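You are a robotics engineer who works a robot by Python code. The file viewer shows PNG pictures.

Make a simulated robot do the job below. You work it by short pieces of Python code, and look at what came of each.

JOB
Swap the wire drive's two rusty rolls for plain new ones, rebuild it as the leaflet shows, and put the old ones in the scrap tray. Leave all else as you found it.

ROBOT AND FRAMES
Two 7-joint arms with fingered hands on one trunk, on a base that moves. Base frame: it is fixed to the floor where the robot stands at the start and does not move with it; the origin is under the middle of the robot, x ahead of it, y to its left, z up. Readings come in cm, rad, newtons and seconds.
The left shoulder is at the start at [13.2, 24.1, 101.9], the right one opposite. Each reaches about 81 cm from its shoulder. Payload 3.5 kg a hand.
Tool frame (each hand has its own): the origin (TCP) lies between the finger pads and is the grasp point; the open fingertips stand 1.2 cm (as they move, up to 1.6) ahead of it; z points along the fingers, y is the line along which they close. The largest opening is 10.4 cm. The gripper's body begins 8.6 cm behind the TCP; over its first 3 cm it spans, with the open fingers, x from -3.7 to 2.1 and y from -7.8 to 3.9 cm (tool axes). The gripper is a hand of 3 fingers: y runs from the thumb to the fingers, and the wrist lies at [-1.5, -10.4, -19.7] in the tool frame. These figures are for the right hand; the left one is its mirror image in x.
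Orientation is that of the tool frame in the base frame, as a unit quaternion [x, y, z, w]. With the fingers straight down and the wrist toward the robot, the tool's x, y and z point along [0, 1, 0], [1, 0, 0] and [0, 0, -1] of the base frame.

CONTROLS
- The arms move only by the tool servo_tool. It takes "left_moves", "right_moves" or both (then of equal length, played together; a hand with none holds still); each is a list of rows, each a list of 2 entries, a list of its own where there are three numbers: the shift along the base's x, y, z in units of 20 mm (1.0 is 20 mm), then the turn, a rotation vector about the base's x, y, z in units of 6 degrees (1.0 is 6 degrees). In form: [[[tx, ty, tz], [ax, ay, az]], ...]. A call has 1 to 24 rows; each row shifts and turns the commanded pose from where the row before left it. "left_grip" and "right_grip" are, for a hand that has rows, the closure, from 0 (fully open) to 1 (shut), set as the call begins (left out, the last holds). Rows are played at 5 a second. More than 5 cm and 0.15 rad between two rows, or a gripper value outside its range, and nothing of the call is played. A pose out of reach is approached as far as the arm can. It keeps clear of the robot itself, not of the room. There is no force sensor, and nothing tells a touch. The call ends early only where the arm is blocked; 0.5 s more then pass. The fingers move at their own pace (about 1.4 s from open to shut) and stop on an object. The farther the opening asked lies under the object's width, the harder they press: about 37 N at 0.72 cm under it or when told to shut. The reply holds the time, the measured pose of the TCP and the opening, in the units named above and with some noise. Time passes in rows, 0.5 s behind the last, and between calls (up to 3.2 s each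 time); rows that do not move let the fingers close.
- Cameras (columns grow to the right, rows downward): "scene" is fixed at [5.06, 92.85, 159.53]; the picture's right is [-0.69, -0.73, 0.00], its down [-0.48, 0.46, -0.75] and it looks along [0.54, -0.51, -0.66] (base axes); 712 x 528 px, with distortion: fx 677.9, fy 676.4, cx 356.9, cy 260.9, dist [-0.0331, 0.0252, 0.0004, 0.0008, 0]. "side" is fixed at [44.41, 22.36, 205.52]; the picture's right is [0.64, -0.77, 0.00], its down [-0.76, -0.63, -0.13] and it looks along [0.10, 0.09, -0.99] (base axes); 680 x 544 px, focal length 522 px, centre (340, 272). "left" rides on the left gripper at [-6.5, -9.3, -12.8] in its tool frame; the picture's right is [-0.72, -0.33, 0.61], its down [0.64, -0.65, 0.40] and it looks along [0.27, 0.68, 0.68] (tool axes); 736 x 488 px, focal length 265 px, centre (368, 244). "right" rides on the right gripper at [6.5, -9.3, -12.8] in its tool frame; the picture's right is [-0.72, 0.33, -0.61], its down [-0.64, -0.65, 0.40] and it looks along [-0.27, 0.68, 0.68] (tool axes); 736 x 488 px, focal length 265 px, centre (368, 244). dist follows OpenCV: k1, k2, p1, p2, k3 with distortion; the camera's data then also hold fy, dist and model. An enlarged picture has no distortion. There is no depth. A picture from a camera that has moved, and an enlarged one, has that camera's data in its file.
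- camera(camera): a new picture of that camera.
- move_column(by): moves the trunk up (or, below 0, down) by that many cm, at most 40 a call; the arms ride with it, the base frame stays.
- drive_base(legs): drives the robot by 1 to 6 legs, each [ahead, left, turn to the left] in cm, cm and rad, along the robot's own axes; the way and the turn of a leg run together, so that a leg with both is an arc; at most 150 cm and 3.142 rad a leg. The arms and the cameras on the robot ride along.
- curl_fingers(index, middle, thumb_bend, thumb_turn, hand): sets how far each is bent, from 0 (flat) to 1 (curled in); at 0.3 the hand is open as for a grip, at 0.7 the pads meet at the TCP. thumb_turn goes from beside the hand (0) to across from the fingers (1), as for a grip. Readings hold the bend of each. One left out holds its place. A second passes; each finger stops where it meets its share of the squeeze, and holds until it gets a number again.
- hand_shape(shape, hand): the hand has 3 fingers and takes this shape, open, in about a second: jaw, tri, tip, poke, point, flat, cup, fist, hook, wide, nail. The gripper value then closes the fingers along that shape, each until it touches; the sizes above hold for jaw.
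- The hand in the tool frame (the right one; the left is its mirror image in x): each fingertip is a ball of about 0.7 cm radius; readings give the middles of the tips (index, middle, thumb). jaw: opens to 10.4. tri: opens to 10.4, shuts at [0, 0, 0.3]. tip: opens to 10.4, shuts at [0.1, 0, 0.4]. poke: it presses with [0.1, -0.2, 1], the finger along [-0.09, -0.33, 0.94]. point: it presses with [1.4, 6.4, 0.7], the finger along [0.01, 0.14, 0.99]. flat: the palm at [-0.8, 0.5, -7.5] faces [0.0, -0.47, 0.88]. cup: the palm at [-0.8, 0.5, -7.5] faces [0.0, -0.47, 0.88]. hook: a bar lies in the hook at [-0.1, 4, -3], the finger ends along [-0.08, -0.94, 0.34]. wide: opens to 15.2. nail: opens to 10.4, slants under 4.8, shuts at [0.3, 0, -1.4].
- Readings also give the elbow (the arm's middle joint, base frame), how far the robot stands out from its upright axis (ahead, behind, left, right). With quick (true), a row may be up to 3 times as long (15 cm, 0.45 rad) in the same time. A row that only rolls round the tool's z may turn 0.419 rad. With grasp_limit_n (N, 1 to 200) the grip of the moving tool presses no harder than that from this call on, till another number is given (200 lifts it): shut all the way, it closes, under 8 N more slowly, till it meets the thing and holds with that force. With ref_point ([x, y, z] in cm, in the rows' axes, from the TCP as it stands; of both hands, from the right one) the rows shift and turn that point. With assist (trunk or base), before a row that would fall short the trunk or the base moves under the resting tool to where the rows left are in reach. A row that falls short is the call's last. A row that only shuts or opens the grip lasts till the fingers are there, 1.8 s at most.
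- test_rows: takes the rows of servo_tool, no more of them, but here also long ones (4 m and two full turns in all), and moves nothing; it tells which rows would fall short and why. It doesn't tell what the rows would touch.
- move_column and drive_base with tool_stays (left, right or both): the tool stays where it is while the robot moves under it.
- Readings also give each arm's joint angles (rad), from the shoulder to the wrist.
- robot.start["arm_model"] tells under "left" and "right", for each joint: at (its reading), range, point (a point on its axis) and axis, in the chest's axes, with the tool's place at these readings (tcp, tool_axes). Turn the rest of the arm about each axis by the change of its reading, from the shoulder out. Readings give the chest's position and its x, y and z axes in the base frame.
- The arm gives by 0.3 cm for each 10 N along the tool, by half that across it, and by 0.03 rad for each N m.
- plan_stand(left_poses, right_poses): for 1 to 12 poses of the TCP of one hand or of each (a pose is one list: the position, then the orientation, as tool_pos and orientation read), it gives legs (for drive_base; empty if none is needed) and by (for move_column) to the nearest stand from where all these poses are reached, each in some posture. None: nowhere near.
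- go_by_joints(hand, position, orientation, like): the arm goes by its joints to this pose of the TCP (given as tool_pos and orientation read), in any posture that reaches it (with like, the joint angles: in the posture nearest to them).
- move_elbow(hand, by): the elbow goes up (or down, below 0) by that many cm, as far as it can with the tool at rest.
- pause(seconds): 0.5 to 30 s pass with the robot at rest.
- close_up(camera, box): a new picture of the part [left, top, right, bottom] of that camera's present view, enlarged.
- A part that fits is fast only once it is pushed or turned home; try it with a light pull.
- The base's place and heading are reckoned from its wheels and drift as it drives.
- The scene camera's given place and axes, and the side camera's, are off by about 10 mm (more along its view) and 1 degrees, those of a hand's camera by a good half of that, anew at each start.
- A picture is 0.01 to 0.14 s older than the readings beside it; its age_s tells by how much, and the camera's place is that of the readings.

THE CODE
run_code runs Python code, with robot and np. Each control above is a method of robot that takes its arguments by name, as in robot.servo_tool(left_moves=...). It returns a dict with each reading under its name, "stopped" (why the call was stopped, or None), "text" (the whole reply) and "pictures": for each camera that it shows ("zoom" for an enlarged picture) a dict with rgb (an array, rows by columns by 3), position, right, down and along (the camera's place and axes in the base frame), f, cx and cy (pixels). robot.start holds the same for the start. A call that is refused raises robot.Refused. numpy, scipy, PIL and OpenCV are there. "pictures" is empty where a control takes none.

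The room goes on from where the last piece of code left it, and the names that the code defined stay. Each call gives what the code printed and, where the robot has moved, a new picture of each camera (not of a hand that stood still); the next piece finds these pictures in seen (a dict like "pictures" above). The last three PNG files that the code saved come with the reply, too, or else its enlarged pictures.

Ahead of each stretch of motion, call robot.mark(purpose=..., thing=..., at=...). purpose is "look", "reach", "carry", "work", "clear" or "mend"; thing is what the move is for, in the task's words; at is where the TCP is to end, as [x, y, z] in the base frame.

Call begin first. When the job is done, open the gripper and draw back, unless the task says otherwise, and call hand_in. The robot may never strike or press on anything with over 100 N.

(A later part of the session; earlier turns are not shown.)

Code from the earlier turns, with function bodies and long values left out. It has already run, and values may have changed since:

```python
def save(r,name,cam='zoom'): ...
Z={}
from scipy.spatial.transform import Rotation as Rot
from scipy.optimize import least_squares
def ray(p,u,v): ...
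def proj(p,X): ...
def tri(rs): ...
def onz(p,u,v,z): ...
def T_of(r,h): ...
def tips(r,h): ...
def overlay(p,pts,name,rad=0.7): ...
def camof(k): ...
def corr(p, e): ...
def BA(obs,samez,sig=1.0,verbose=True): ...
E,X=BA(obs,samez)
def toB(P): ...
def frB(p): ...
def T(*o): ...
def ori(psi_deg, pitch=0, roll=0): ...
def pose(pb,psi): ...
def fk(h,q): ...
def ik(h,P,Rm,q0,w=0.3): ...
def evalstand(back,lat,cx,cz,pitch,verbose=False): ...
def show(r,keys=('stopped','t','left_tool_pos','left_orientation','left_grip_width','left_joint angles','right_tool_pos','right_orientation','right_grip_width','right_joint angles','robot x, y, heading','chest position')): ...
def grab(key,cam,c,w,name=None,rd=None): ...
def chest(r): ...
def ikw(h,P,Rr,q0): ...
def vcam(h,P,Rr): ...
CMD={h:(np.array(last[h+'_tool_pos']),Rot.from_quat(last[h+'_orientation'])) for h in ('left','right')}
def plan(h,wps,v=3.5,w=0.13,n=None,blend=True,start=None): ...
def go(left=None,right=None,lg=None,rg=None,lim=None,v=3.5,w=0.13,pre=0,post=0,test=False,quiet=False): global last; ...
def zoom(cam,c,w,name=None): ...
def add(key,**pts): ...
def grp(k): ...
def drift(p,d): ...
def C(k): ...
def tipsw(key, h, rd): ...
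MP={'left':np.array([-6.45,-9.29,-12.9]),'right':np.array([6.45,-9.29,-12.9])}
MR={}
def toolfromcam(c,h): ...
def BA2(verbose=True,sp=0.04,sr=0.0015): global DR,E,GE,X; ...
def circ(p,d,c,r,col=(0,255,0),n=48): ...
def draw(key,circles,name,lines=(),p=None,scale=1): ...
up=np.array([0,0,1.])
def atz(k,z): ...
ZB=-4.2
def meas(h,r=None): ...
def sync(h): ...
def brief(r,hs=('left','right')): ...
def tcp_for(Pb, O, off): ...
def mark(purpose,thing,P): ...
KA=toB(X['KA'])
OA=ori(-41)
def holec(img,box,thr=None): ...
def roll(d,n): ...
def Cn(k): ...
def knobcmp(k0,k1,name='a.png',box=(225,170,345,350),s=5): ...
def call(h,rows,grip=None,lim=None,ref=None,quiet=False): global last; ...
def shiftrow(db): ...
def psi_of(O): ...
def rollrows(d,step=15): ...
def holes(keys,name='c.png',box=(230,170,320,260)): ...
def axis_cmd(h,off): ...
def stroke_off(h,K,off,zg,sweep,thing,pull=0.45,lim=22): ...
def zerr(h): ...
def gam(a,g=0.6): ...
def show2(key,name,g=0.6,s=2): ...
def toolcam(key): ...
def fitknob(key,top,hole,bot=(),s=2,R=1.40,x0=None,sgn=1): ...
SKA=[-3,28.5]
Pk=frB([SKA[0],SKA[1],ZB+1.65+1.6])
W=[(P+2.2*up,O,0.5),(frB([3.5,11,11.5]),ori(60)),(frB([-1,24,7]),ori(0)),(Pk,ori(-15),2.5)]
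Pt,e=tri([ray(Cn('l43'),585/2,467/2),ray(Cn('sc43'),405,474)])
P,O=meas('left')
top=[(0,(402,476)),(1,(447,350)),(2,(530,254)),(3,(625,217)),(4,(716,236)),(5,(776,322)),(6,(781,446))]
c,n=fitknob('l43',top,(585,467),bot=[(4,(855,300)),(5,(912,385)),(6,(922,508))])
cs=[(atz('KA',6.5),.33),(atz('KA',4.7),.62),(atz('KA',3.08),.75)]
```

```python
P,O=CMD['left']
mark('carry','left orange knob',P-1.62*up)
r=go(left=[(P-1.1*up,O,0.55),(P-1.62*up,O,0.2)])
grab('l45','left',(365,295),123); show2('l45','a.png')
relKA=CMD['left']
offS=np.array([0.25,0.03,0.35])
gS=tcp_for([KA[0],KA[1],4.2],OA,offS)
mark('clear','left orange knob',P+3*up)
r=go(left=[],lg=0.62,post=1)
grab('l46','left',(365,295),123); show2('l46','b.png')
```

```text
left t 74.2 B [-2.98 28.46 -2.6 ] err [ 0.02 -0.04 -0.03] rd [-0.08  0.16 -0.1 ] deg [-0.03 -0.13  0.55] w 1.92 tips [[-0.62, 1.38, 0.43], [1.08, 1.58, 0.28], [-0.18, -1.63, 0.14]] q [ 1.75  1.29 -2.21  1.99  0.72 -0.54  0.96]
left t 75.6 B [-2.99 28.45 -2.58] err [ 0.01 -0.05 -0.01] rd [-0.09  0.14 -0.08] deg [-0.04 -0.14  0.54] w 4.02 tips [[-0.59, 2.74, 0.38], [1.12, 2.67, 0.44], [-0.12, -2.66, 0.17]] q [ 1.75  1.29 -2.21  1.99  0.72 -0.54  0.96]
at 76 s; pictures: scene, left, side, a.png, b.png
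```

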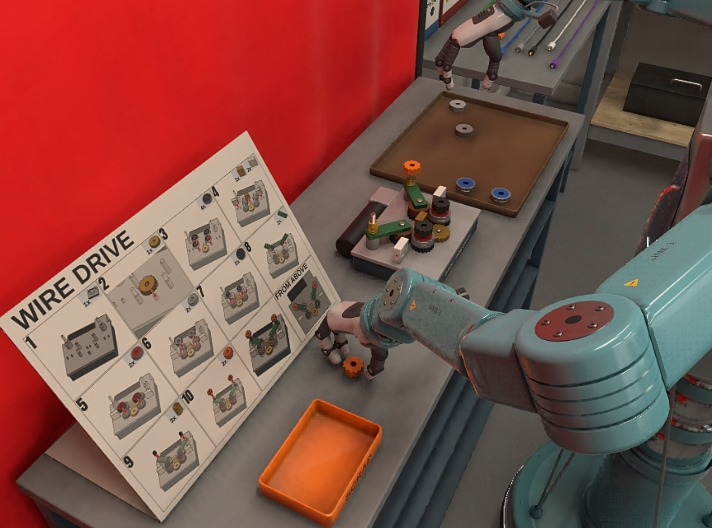

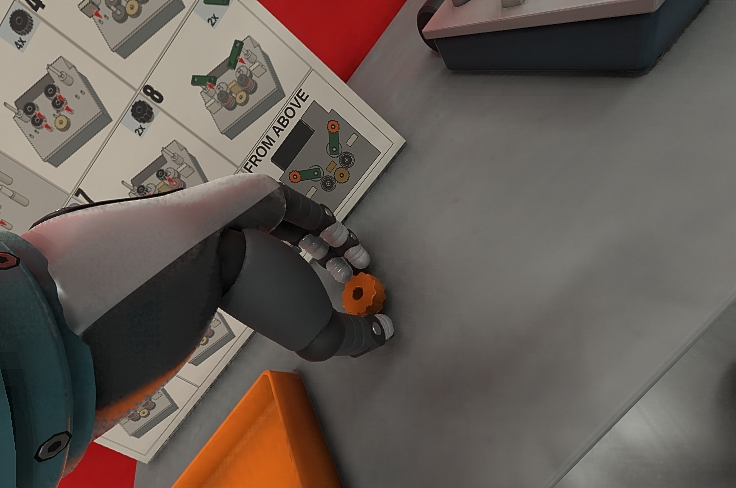

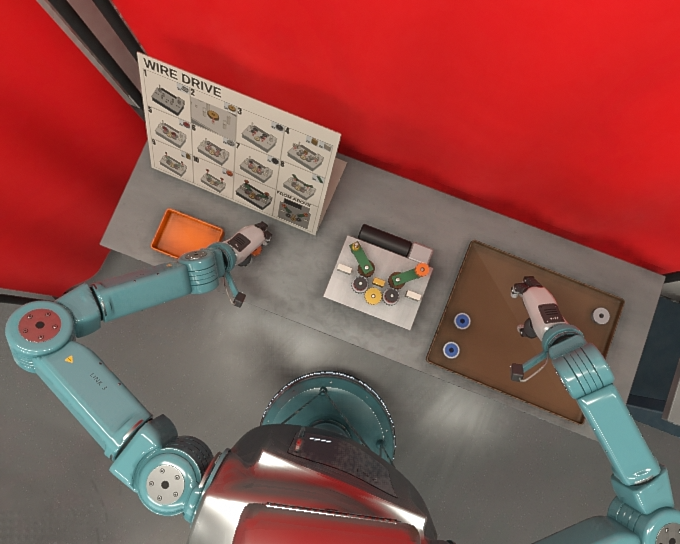

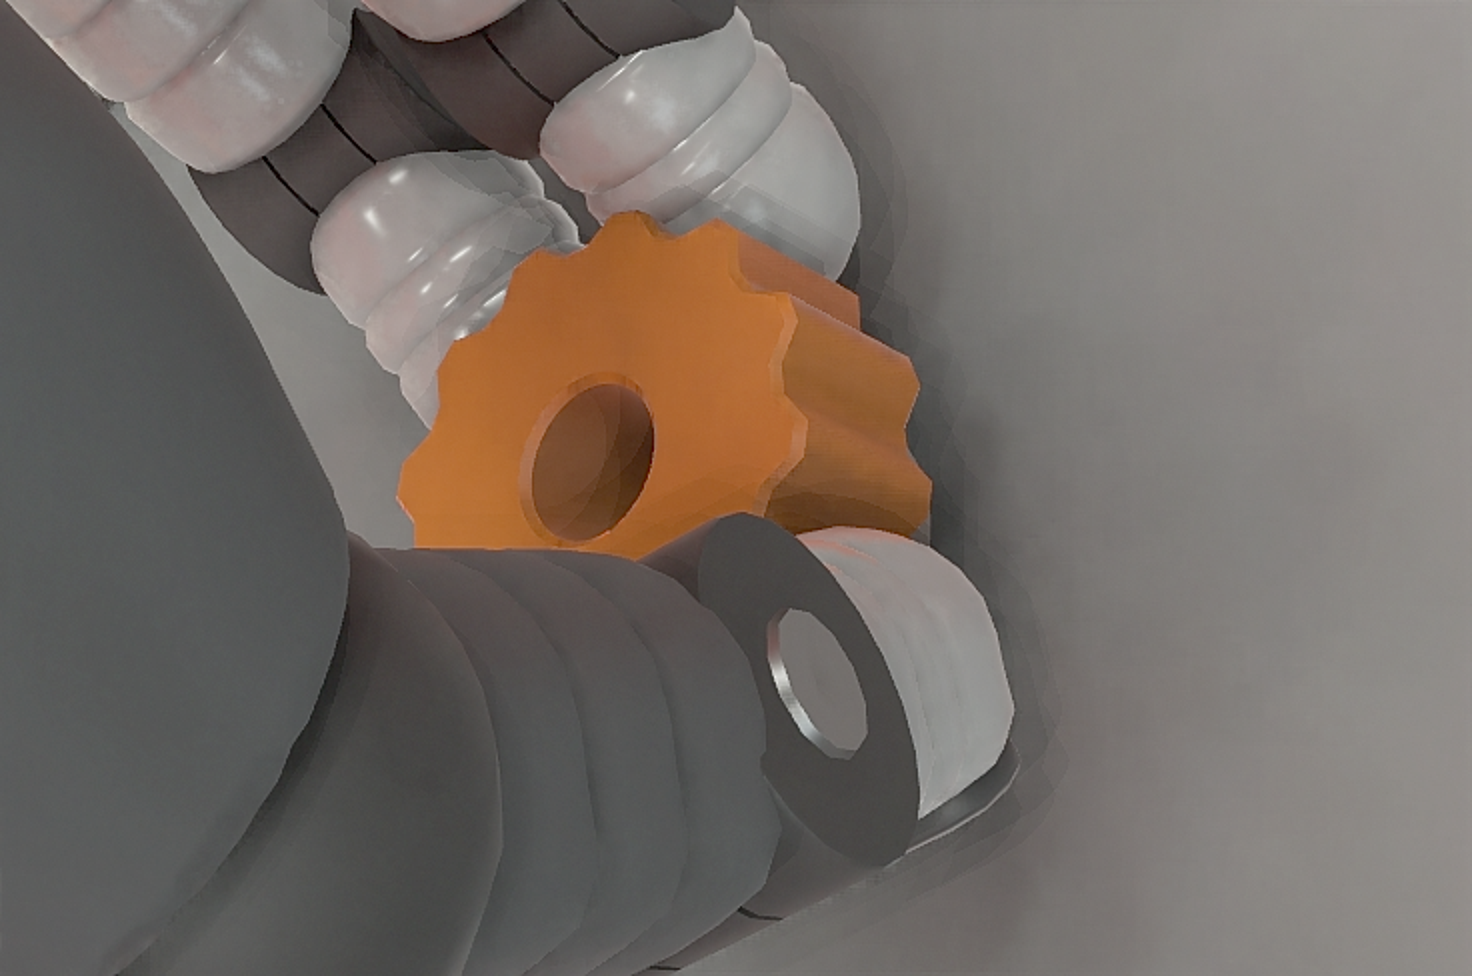

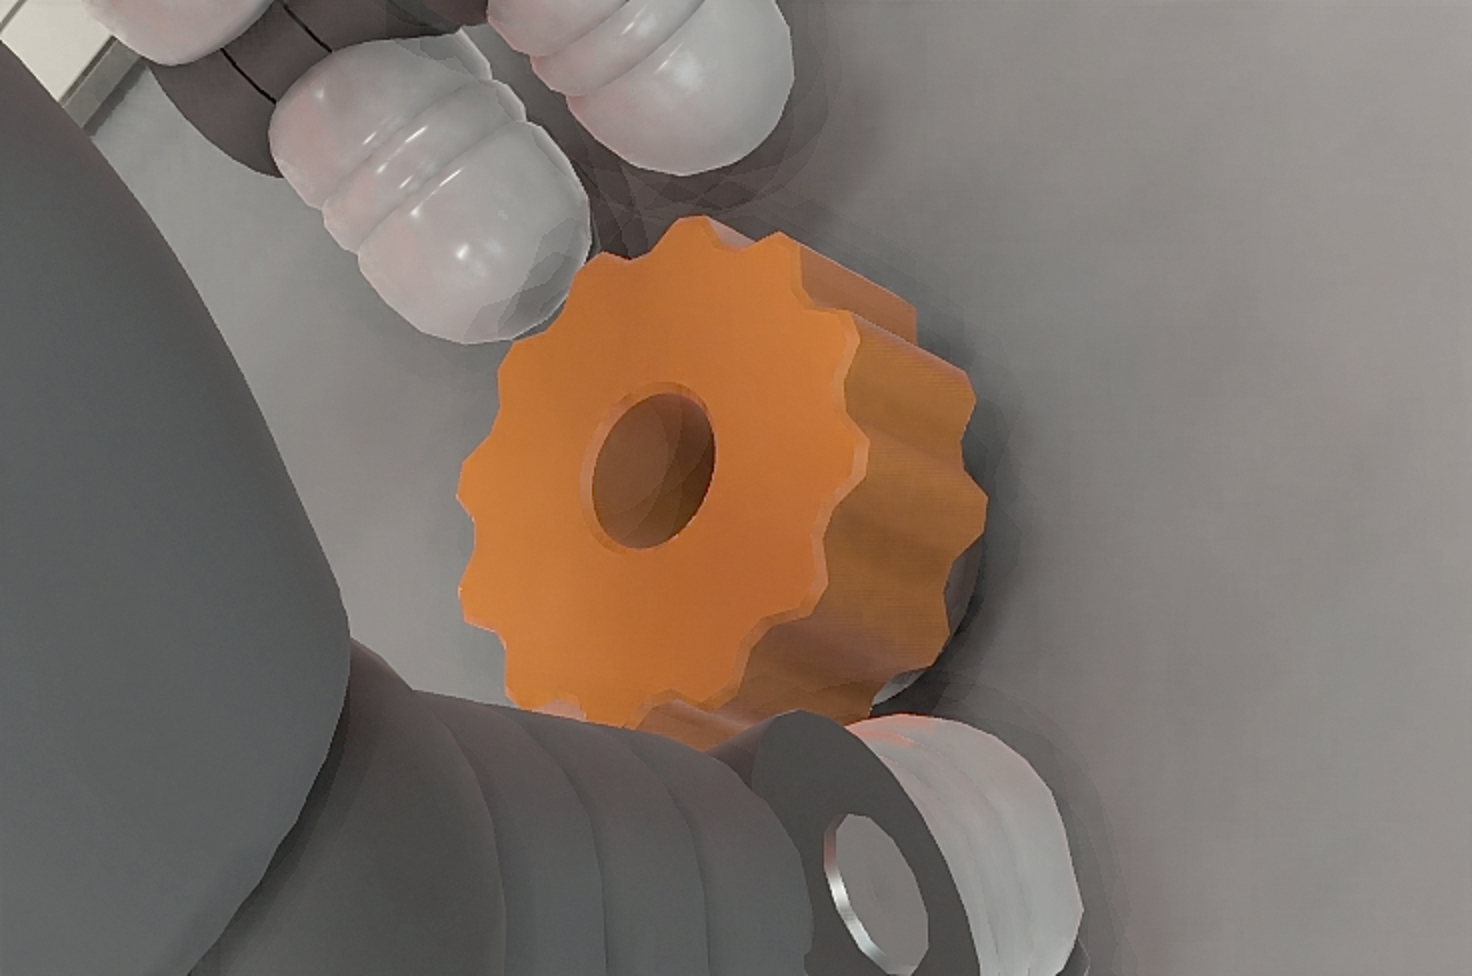

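```python
grab('sc46','scene',(352,365),60,'c.png')
top=[(0,(463,480)),(1,(507,355)),(2,(595,258)),(3,(692,220)),(4,(780,241)),(5,(843,323)),(6,(853,452)),(7,(808,592)),(8,(718,690)),(10,(513,695)),(11,(465,605))]
c,n=fitknob('l46',top,(652,471),bot=[(4,(912,312)),(5,(972,385)),(6,(986,510)),(7,(938,652))])
P,O=meas('left'); print(toB(P+O.apply(c)).round(2))
P,O=CMD['left']
W=[(P+3*up,O,1.5),(frB([0,19,8]),ori(-28)),(gS+5*up,OA),(gS,OA,1.3)]
mark('reach','left spring',gS)
r=go(left=W,lg=0.62)
grab('l47','left',(385,300),200)
draw('l47',[(atz('KA',6.65),.3),(X['PA'],.35)],'a.png',p=Cn('l47'),scale=2)
grab('sc47','scene',(385,225),119,'b.png')
```

```text
l46 top centre (tool) [ 0.26 -0.05 -0.29] axis [ 0.    -0.016  1.   ] tilt 0.9 rms 1.73
[-2.98 28.71 -2.29]
left t 78.9 B [4.75 7.14 4.47] err [ 0.06 -0.06 -0.08] rd [-0.12 -0.03 -0.06] deg [-0.37 -0.35  0.15] w 4.04 tips [[-0.59, 2.74, 0.38], [1.12, 2.67, 0.44], [-0.12, -2.66, 0.17]] q [ 1.8   0.7  -2.03  1.76  1.23 -0.58  0.57]
at 79 s; pictures: scene, left, side, c.png, a.png, b.png
```

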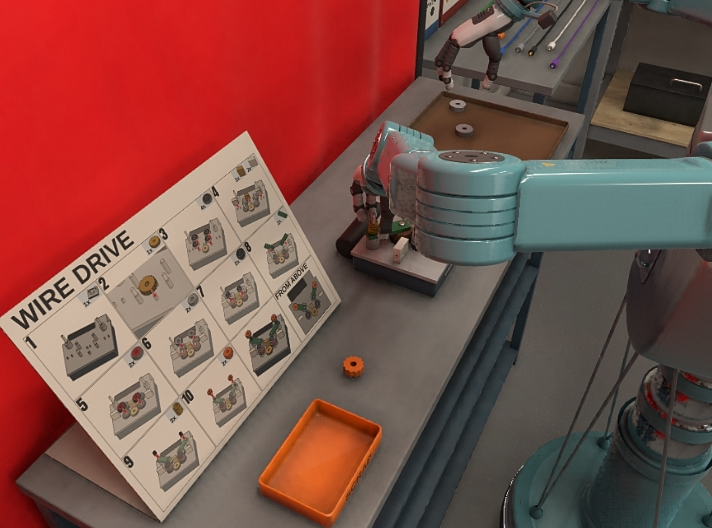

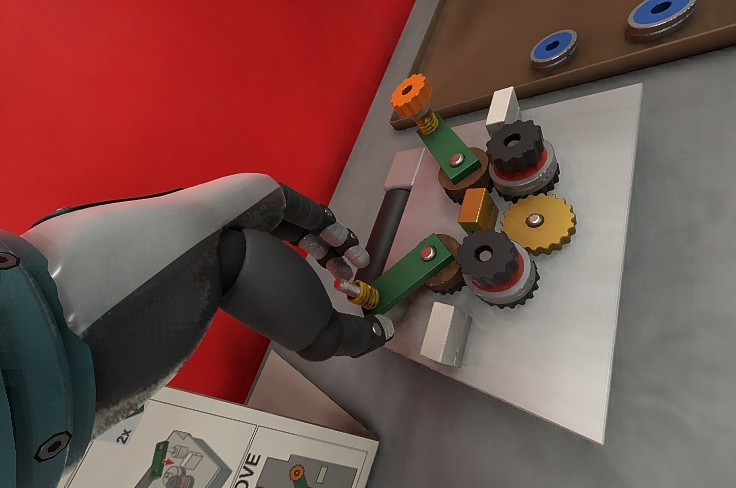

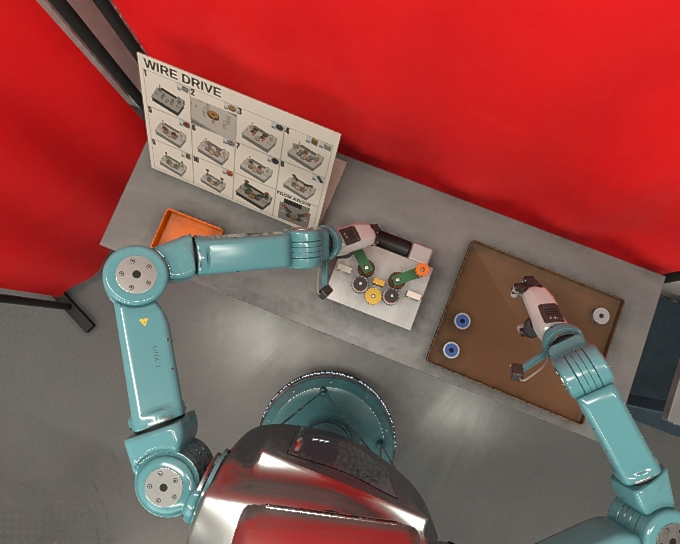

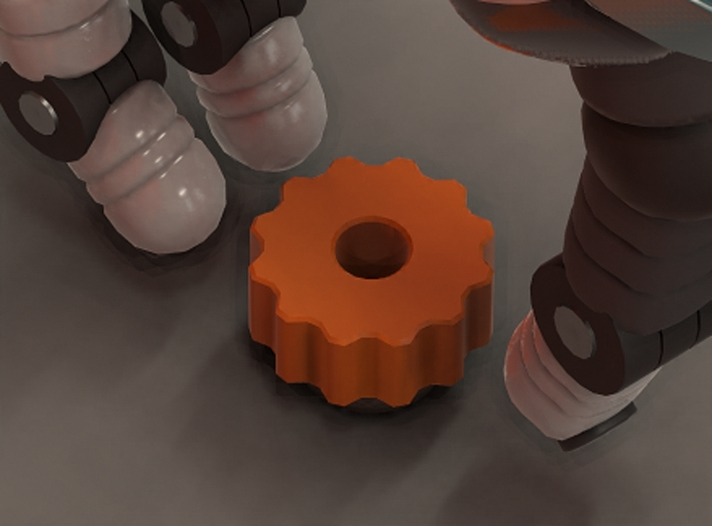

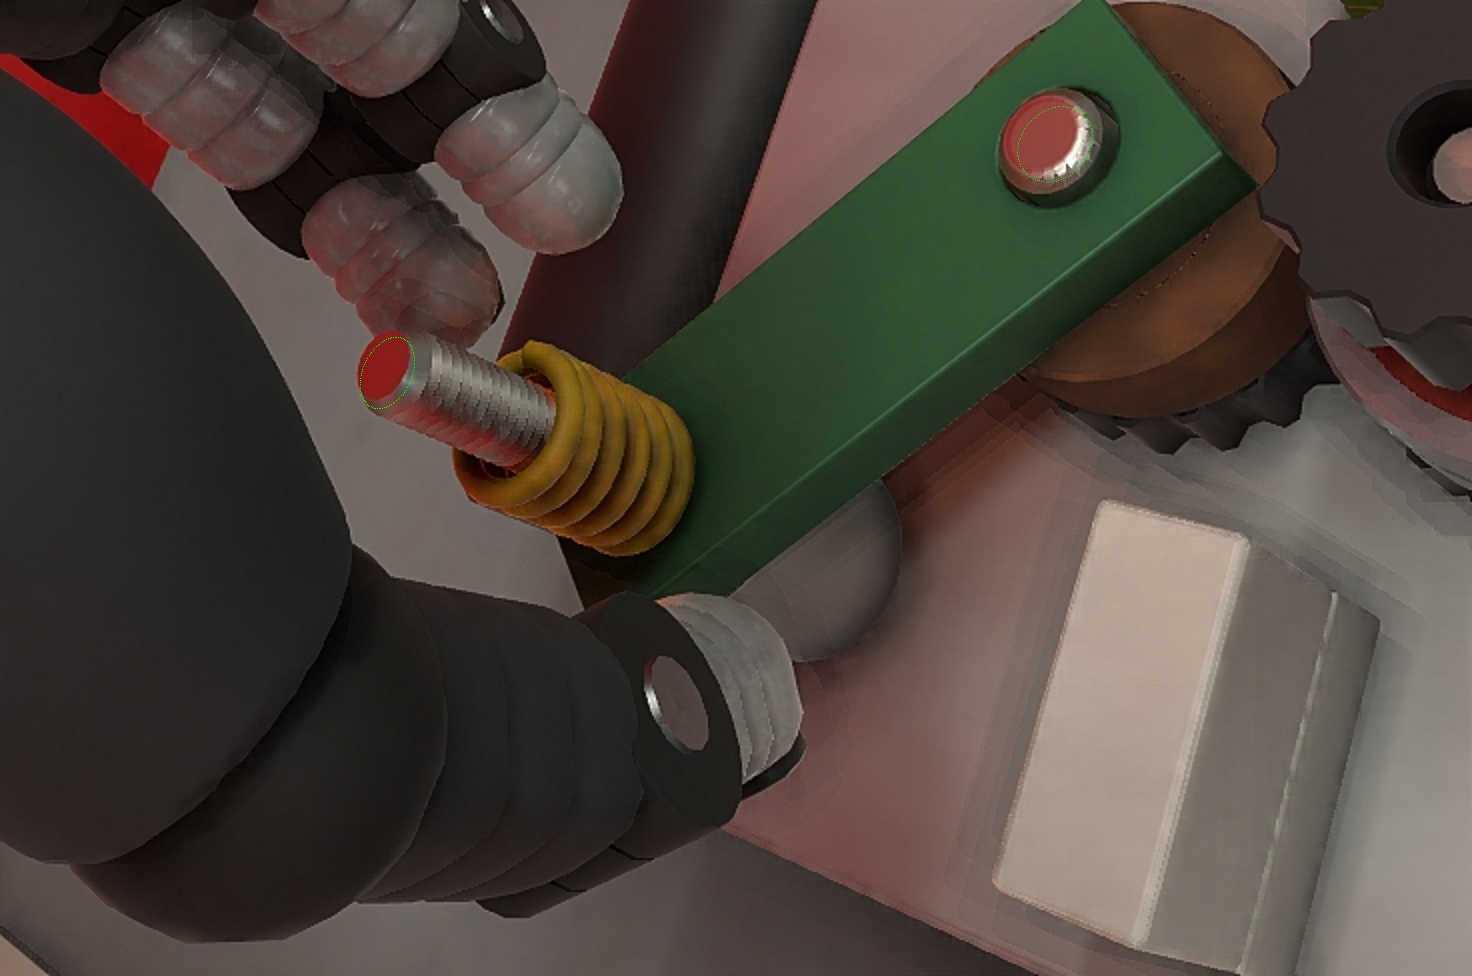

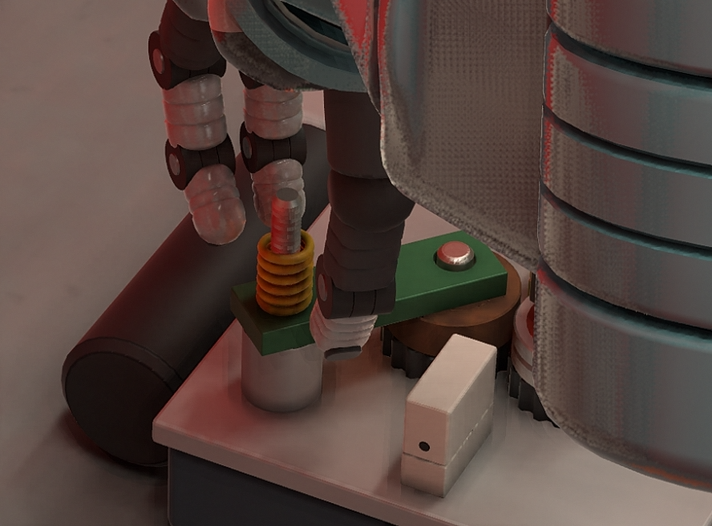

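```python
Pt,e=tri([ray(Cn('l46'),652/2,471/2),ray(Cn('sc46'),372,246)]); print('knob A parked top',toB(Pt).round(2),e); parkKA=toB(Pt)
mark('reach','left spring',gS)
r=go(left=[],lg=1.0,lim=8,post=1)
grab('l48','left',(365,295),123); show2('l48','a.png')
grab('sc48','scene',(375,222),60,'b.png')
```

```text
knob A parked top [-2.8  28.77 -2.47] [np.float64(0.04911357420090532), np.float64(0.04911357420088724)]
left t 81.0 B [4.79 7.09 4.48] err [ 0.1  -0.11 -0.07] rd [-0.16 -0.06 -0.05] deg [-0.38 -0.36  0.13] w 0.99 tips [[-0.62, 0.79, 0.45], [1.09, 0.92, 0.4], [-0.04, -1.42, 0.14]] q [ 1.8   0.7  -2.03  1.76  1.23 -0.58  0.57]
at 81 s; pictures: scene, left, side, a.png, b.png
```

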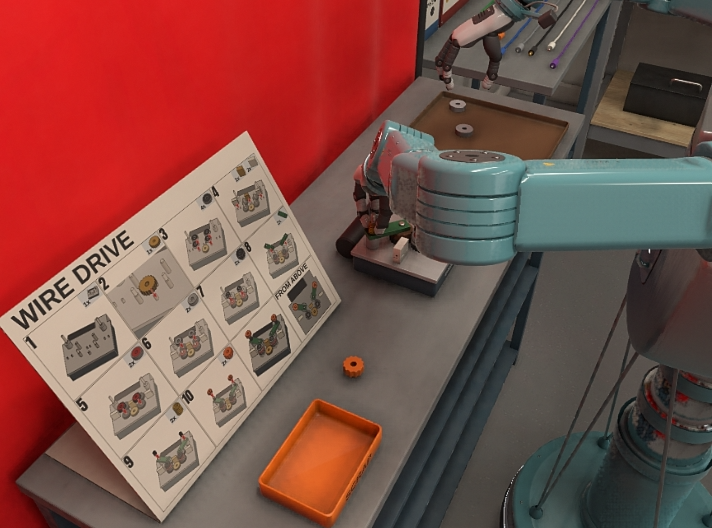

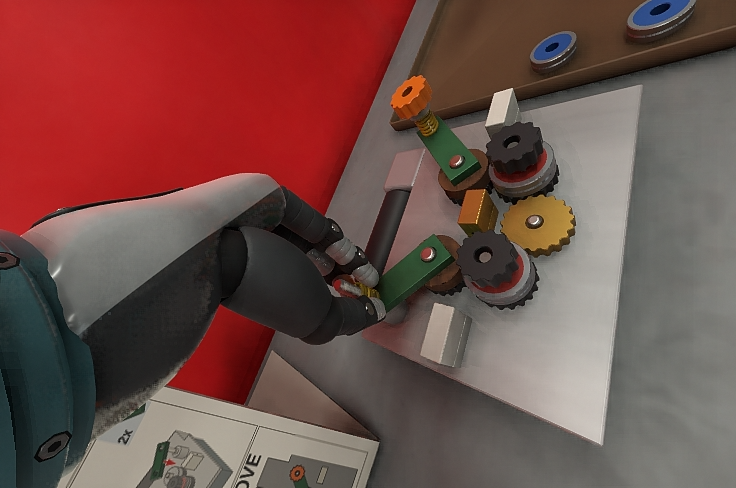

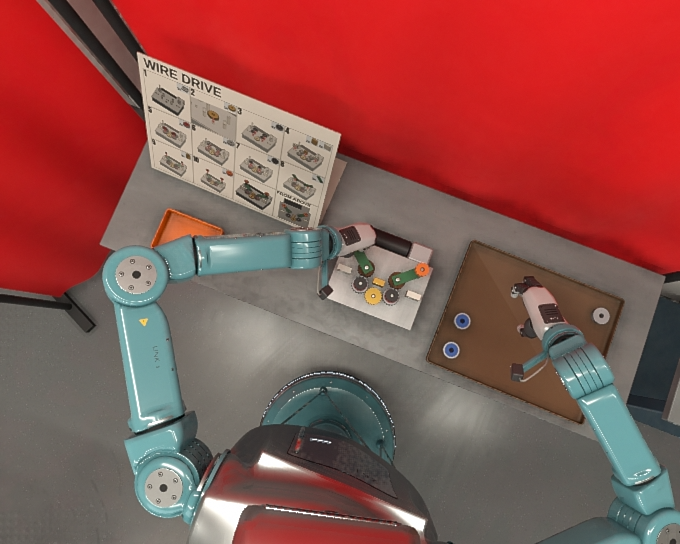

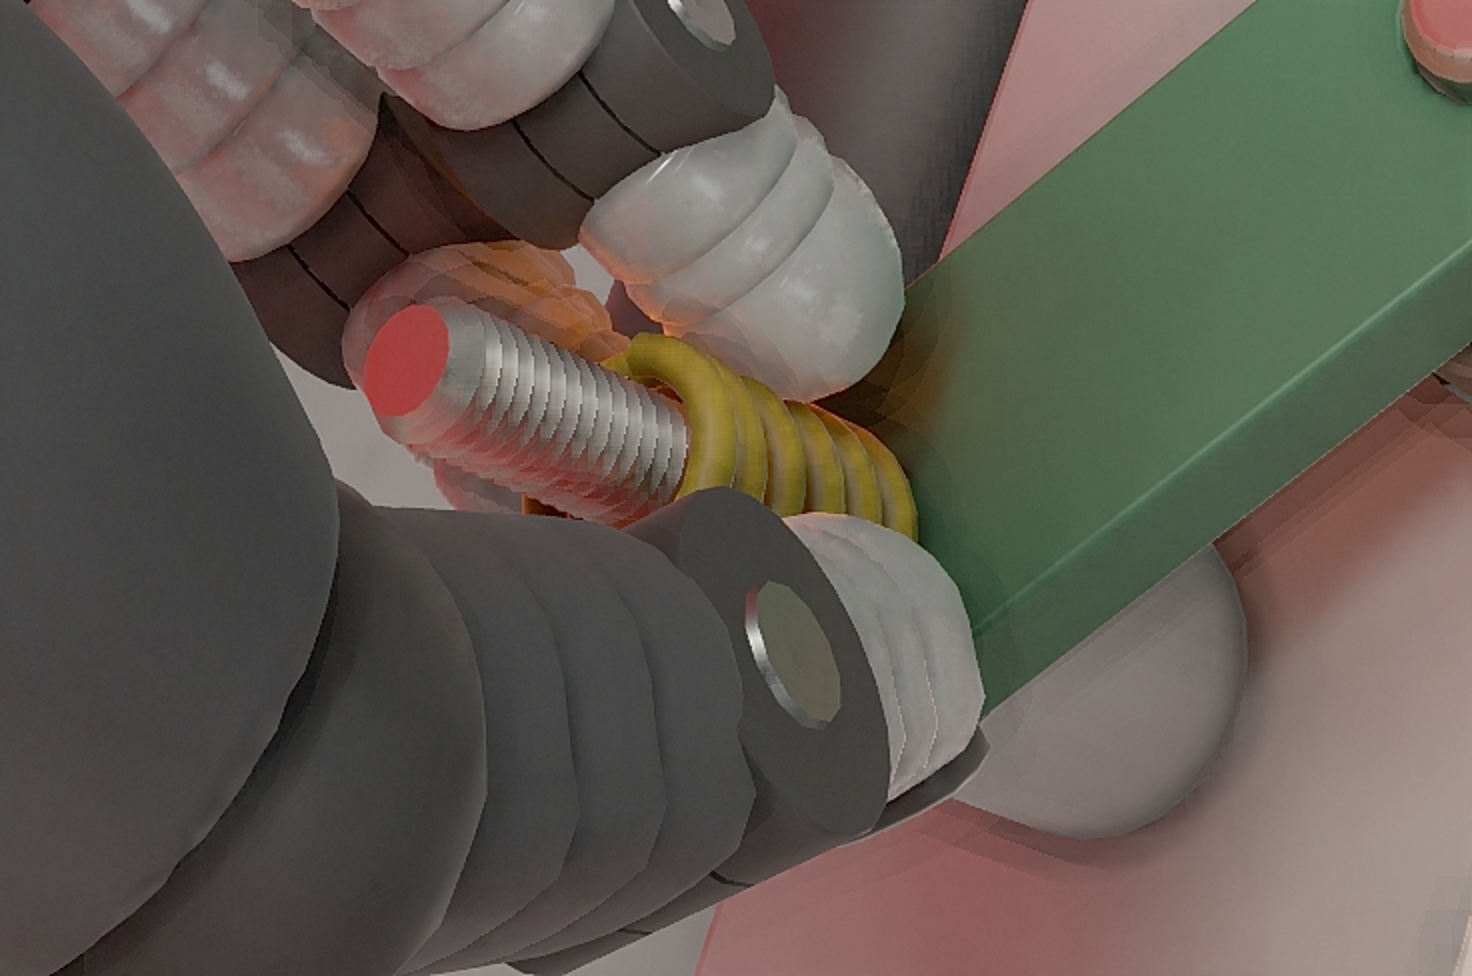

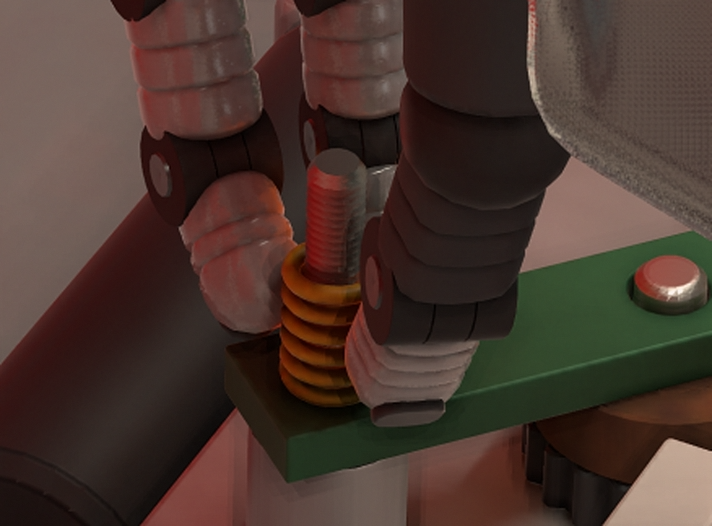

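```python
P,O=CMD['left']; graspSA=(CMD['left'],meas('left'))
Ps=frB([0,22.3,-4.3+1.4+0.9])
W=[(P+4.3*up,O,0.72),(frB([3,15,8]),O),(Ps+3*up,O),(Ps,O,1.5)]
mark('carry','left spring',Ps)
r=go(left=W)
grab('l49','left',(365,295),123); show2('l49','a.png')
uv=proj(Cn('sc48')|{'f':677.9,'cx':356.9,'cy':260.9},Ps)
grab('sc49','scene',uv,60,'b.png')
```

```text
left t 84.3 B [-0.04 22.35 -2.03] err [-0.04  0.05 -0.03] rd [-0.1   0.15 -0.14] deg [-0.3  -0.32  0.19] w 0.61 tips [[-0.59, 0.75, 0.44], [1.11, 0.91, 0.49], [0.01, -1.43, 0.32]] q [ 1.72  1.1  -2.14  1.81  1.41 -0.39  0.06]
at 84 s; pictures: scene, left, side, a.png, b.png
```

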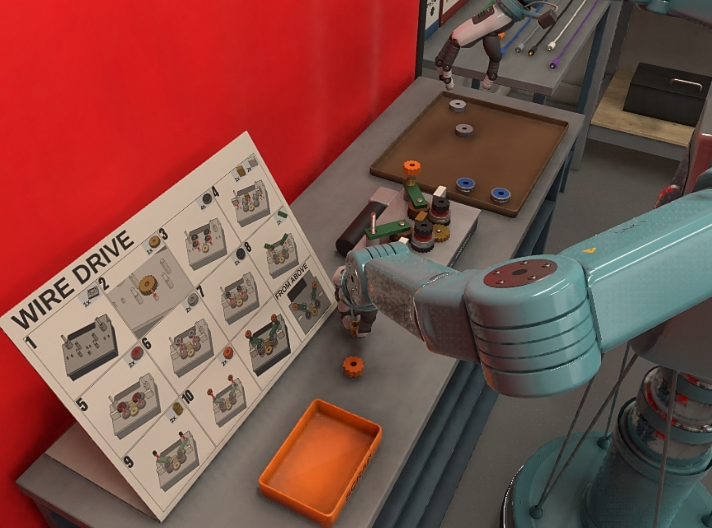

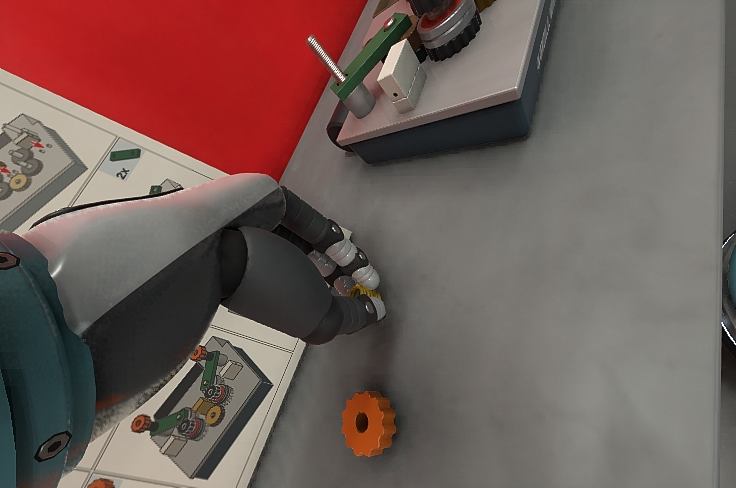

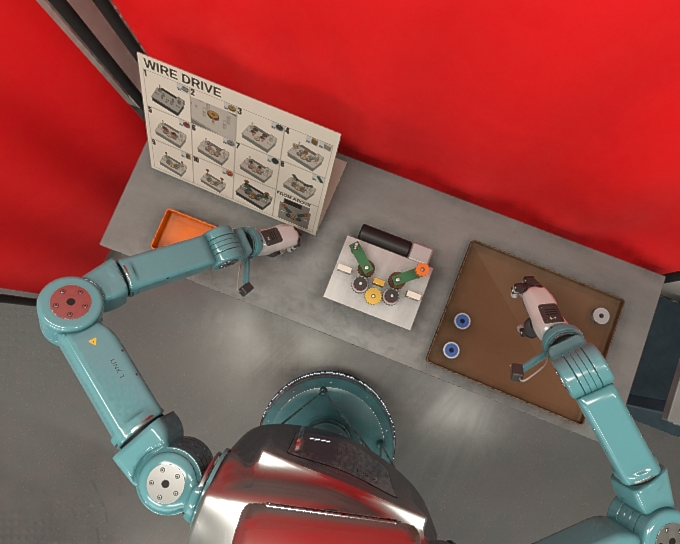

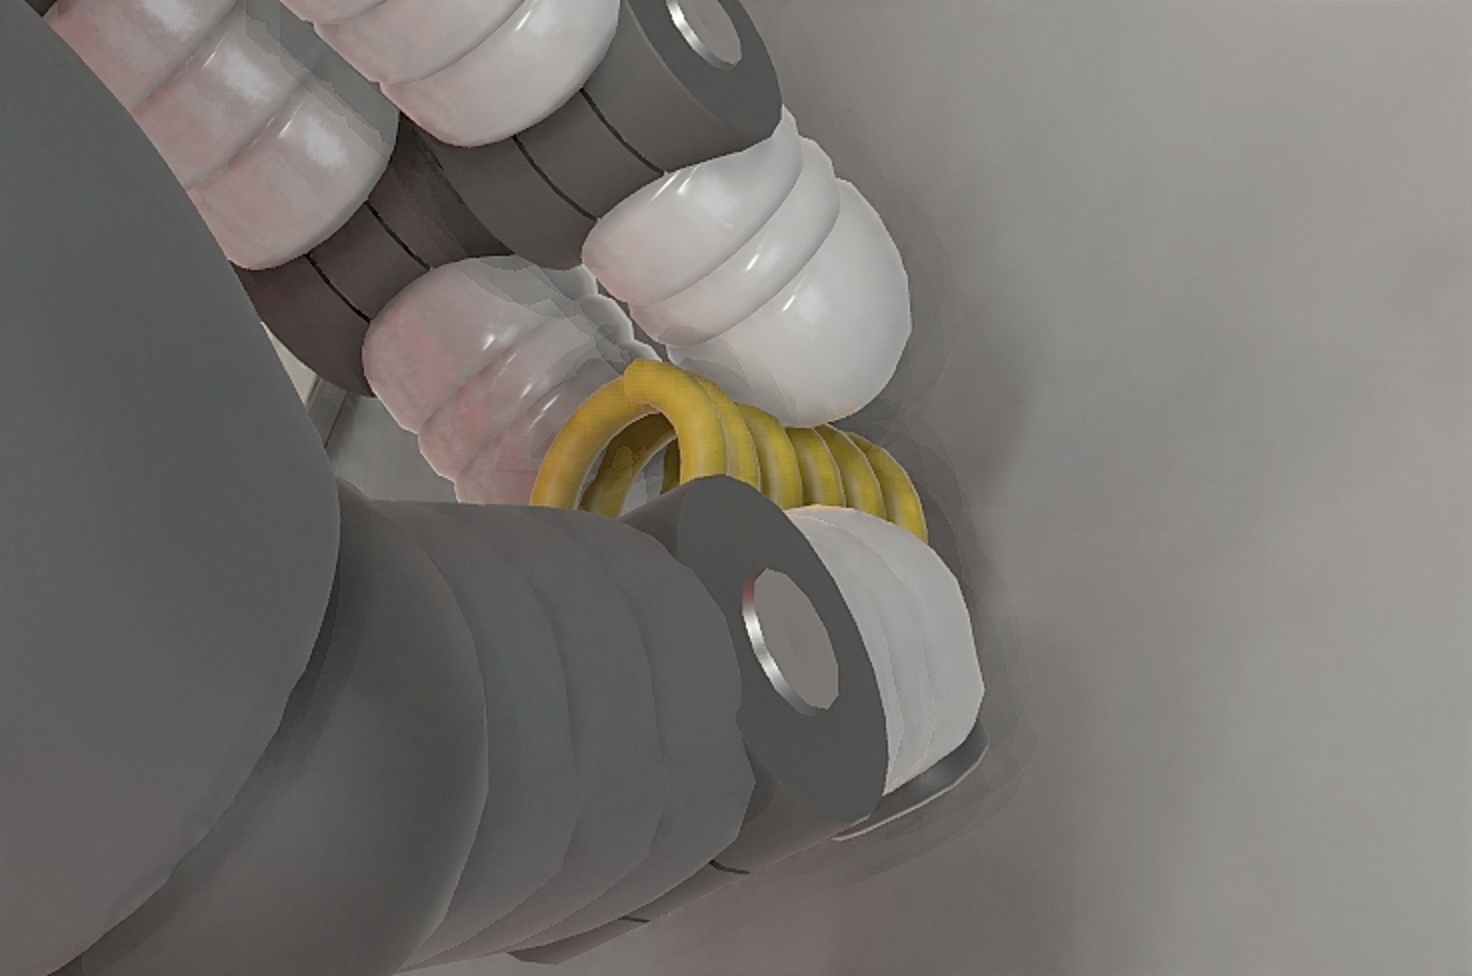

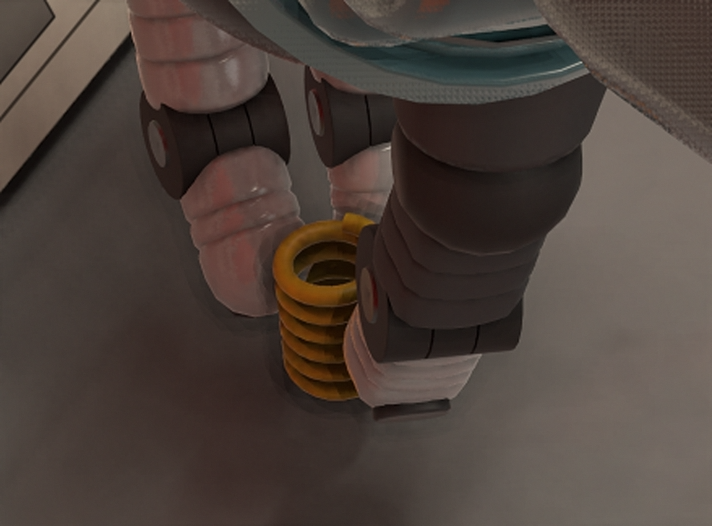

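```python
grab('l50','left',(368,425),123); show2('l50','a.png')
grab('sd50','side',(255,262),113,'b.png')
grab('l51','left',(400,80),250,'c.png')
```

```text
at 84 s; pictures: a.png, b.png, c.png
```

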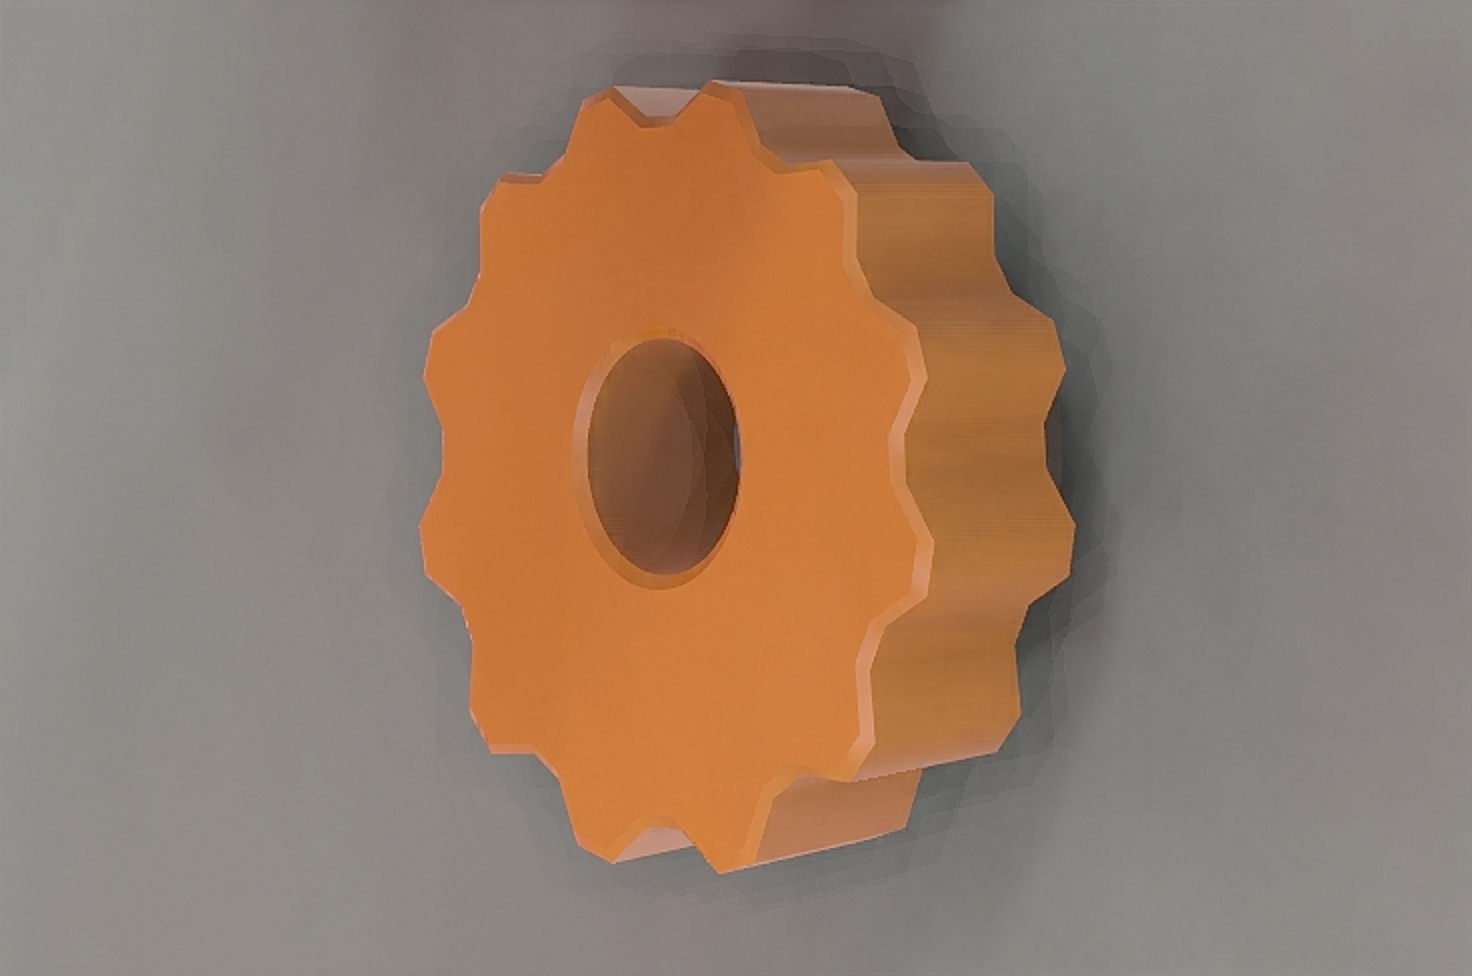

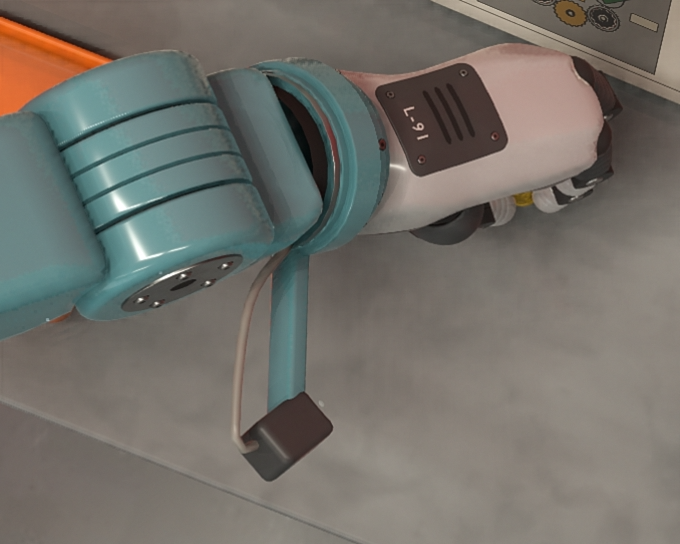

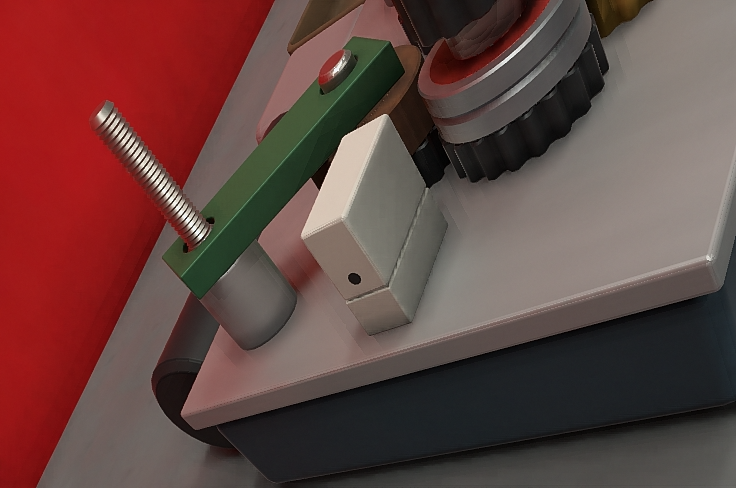

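```python
r1=ray(Cn('l46'),652/2,471/2); r2=ray(Cn('l50'),659/2,456/2); r3=ray(Cn('sc46'),372,246)
for rs in ([r1,r2],[r2,r3],[r1,r2,r3]):
    Pt,e=tri(rs); print(toB(Pt).round(2),np.round(e,2))
parkKA=toB(Pt)
cs=[(Pt,1.42)]+[(Pt-z*up,.85) for z in (1.8,2.0)]
draw('sc46',cs,'a.png',p=Cn('sc46'),scale=2)
draw('sc5',[(atz('KA',z),.85) for z in (5.09,5.29)]+[(atz('KA',5.89),1.45)],'b.png',scale=2)
```

```text
[-2.72 28.9  -2.57] [0.09 0.09]
[-2.84 28.88 -2.29] [0.02 0.02]
[-2.83 28.83 -2.39] [0.1  0.08 0.05]
at 84 s; pictures: a.png, b.png
```

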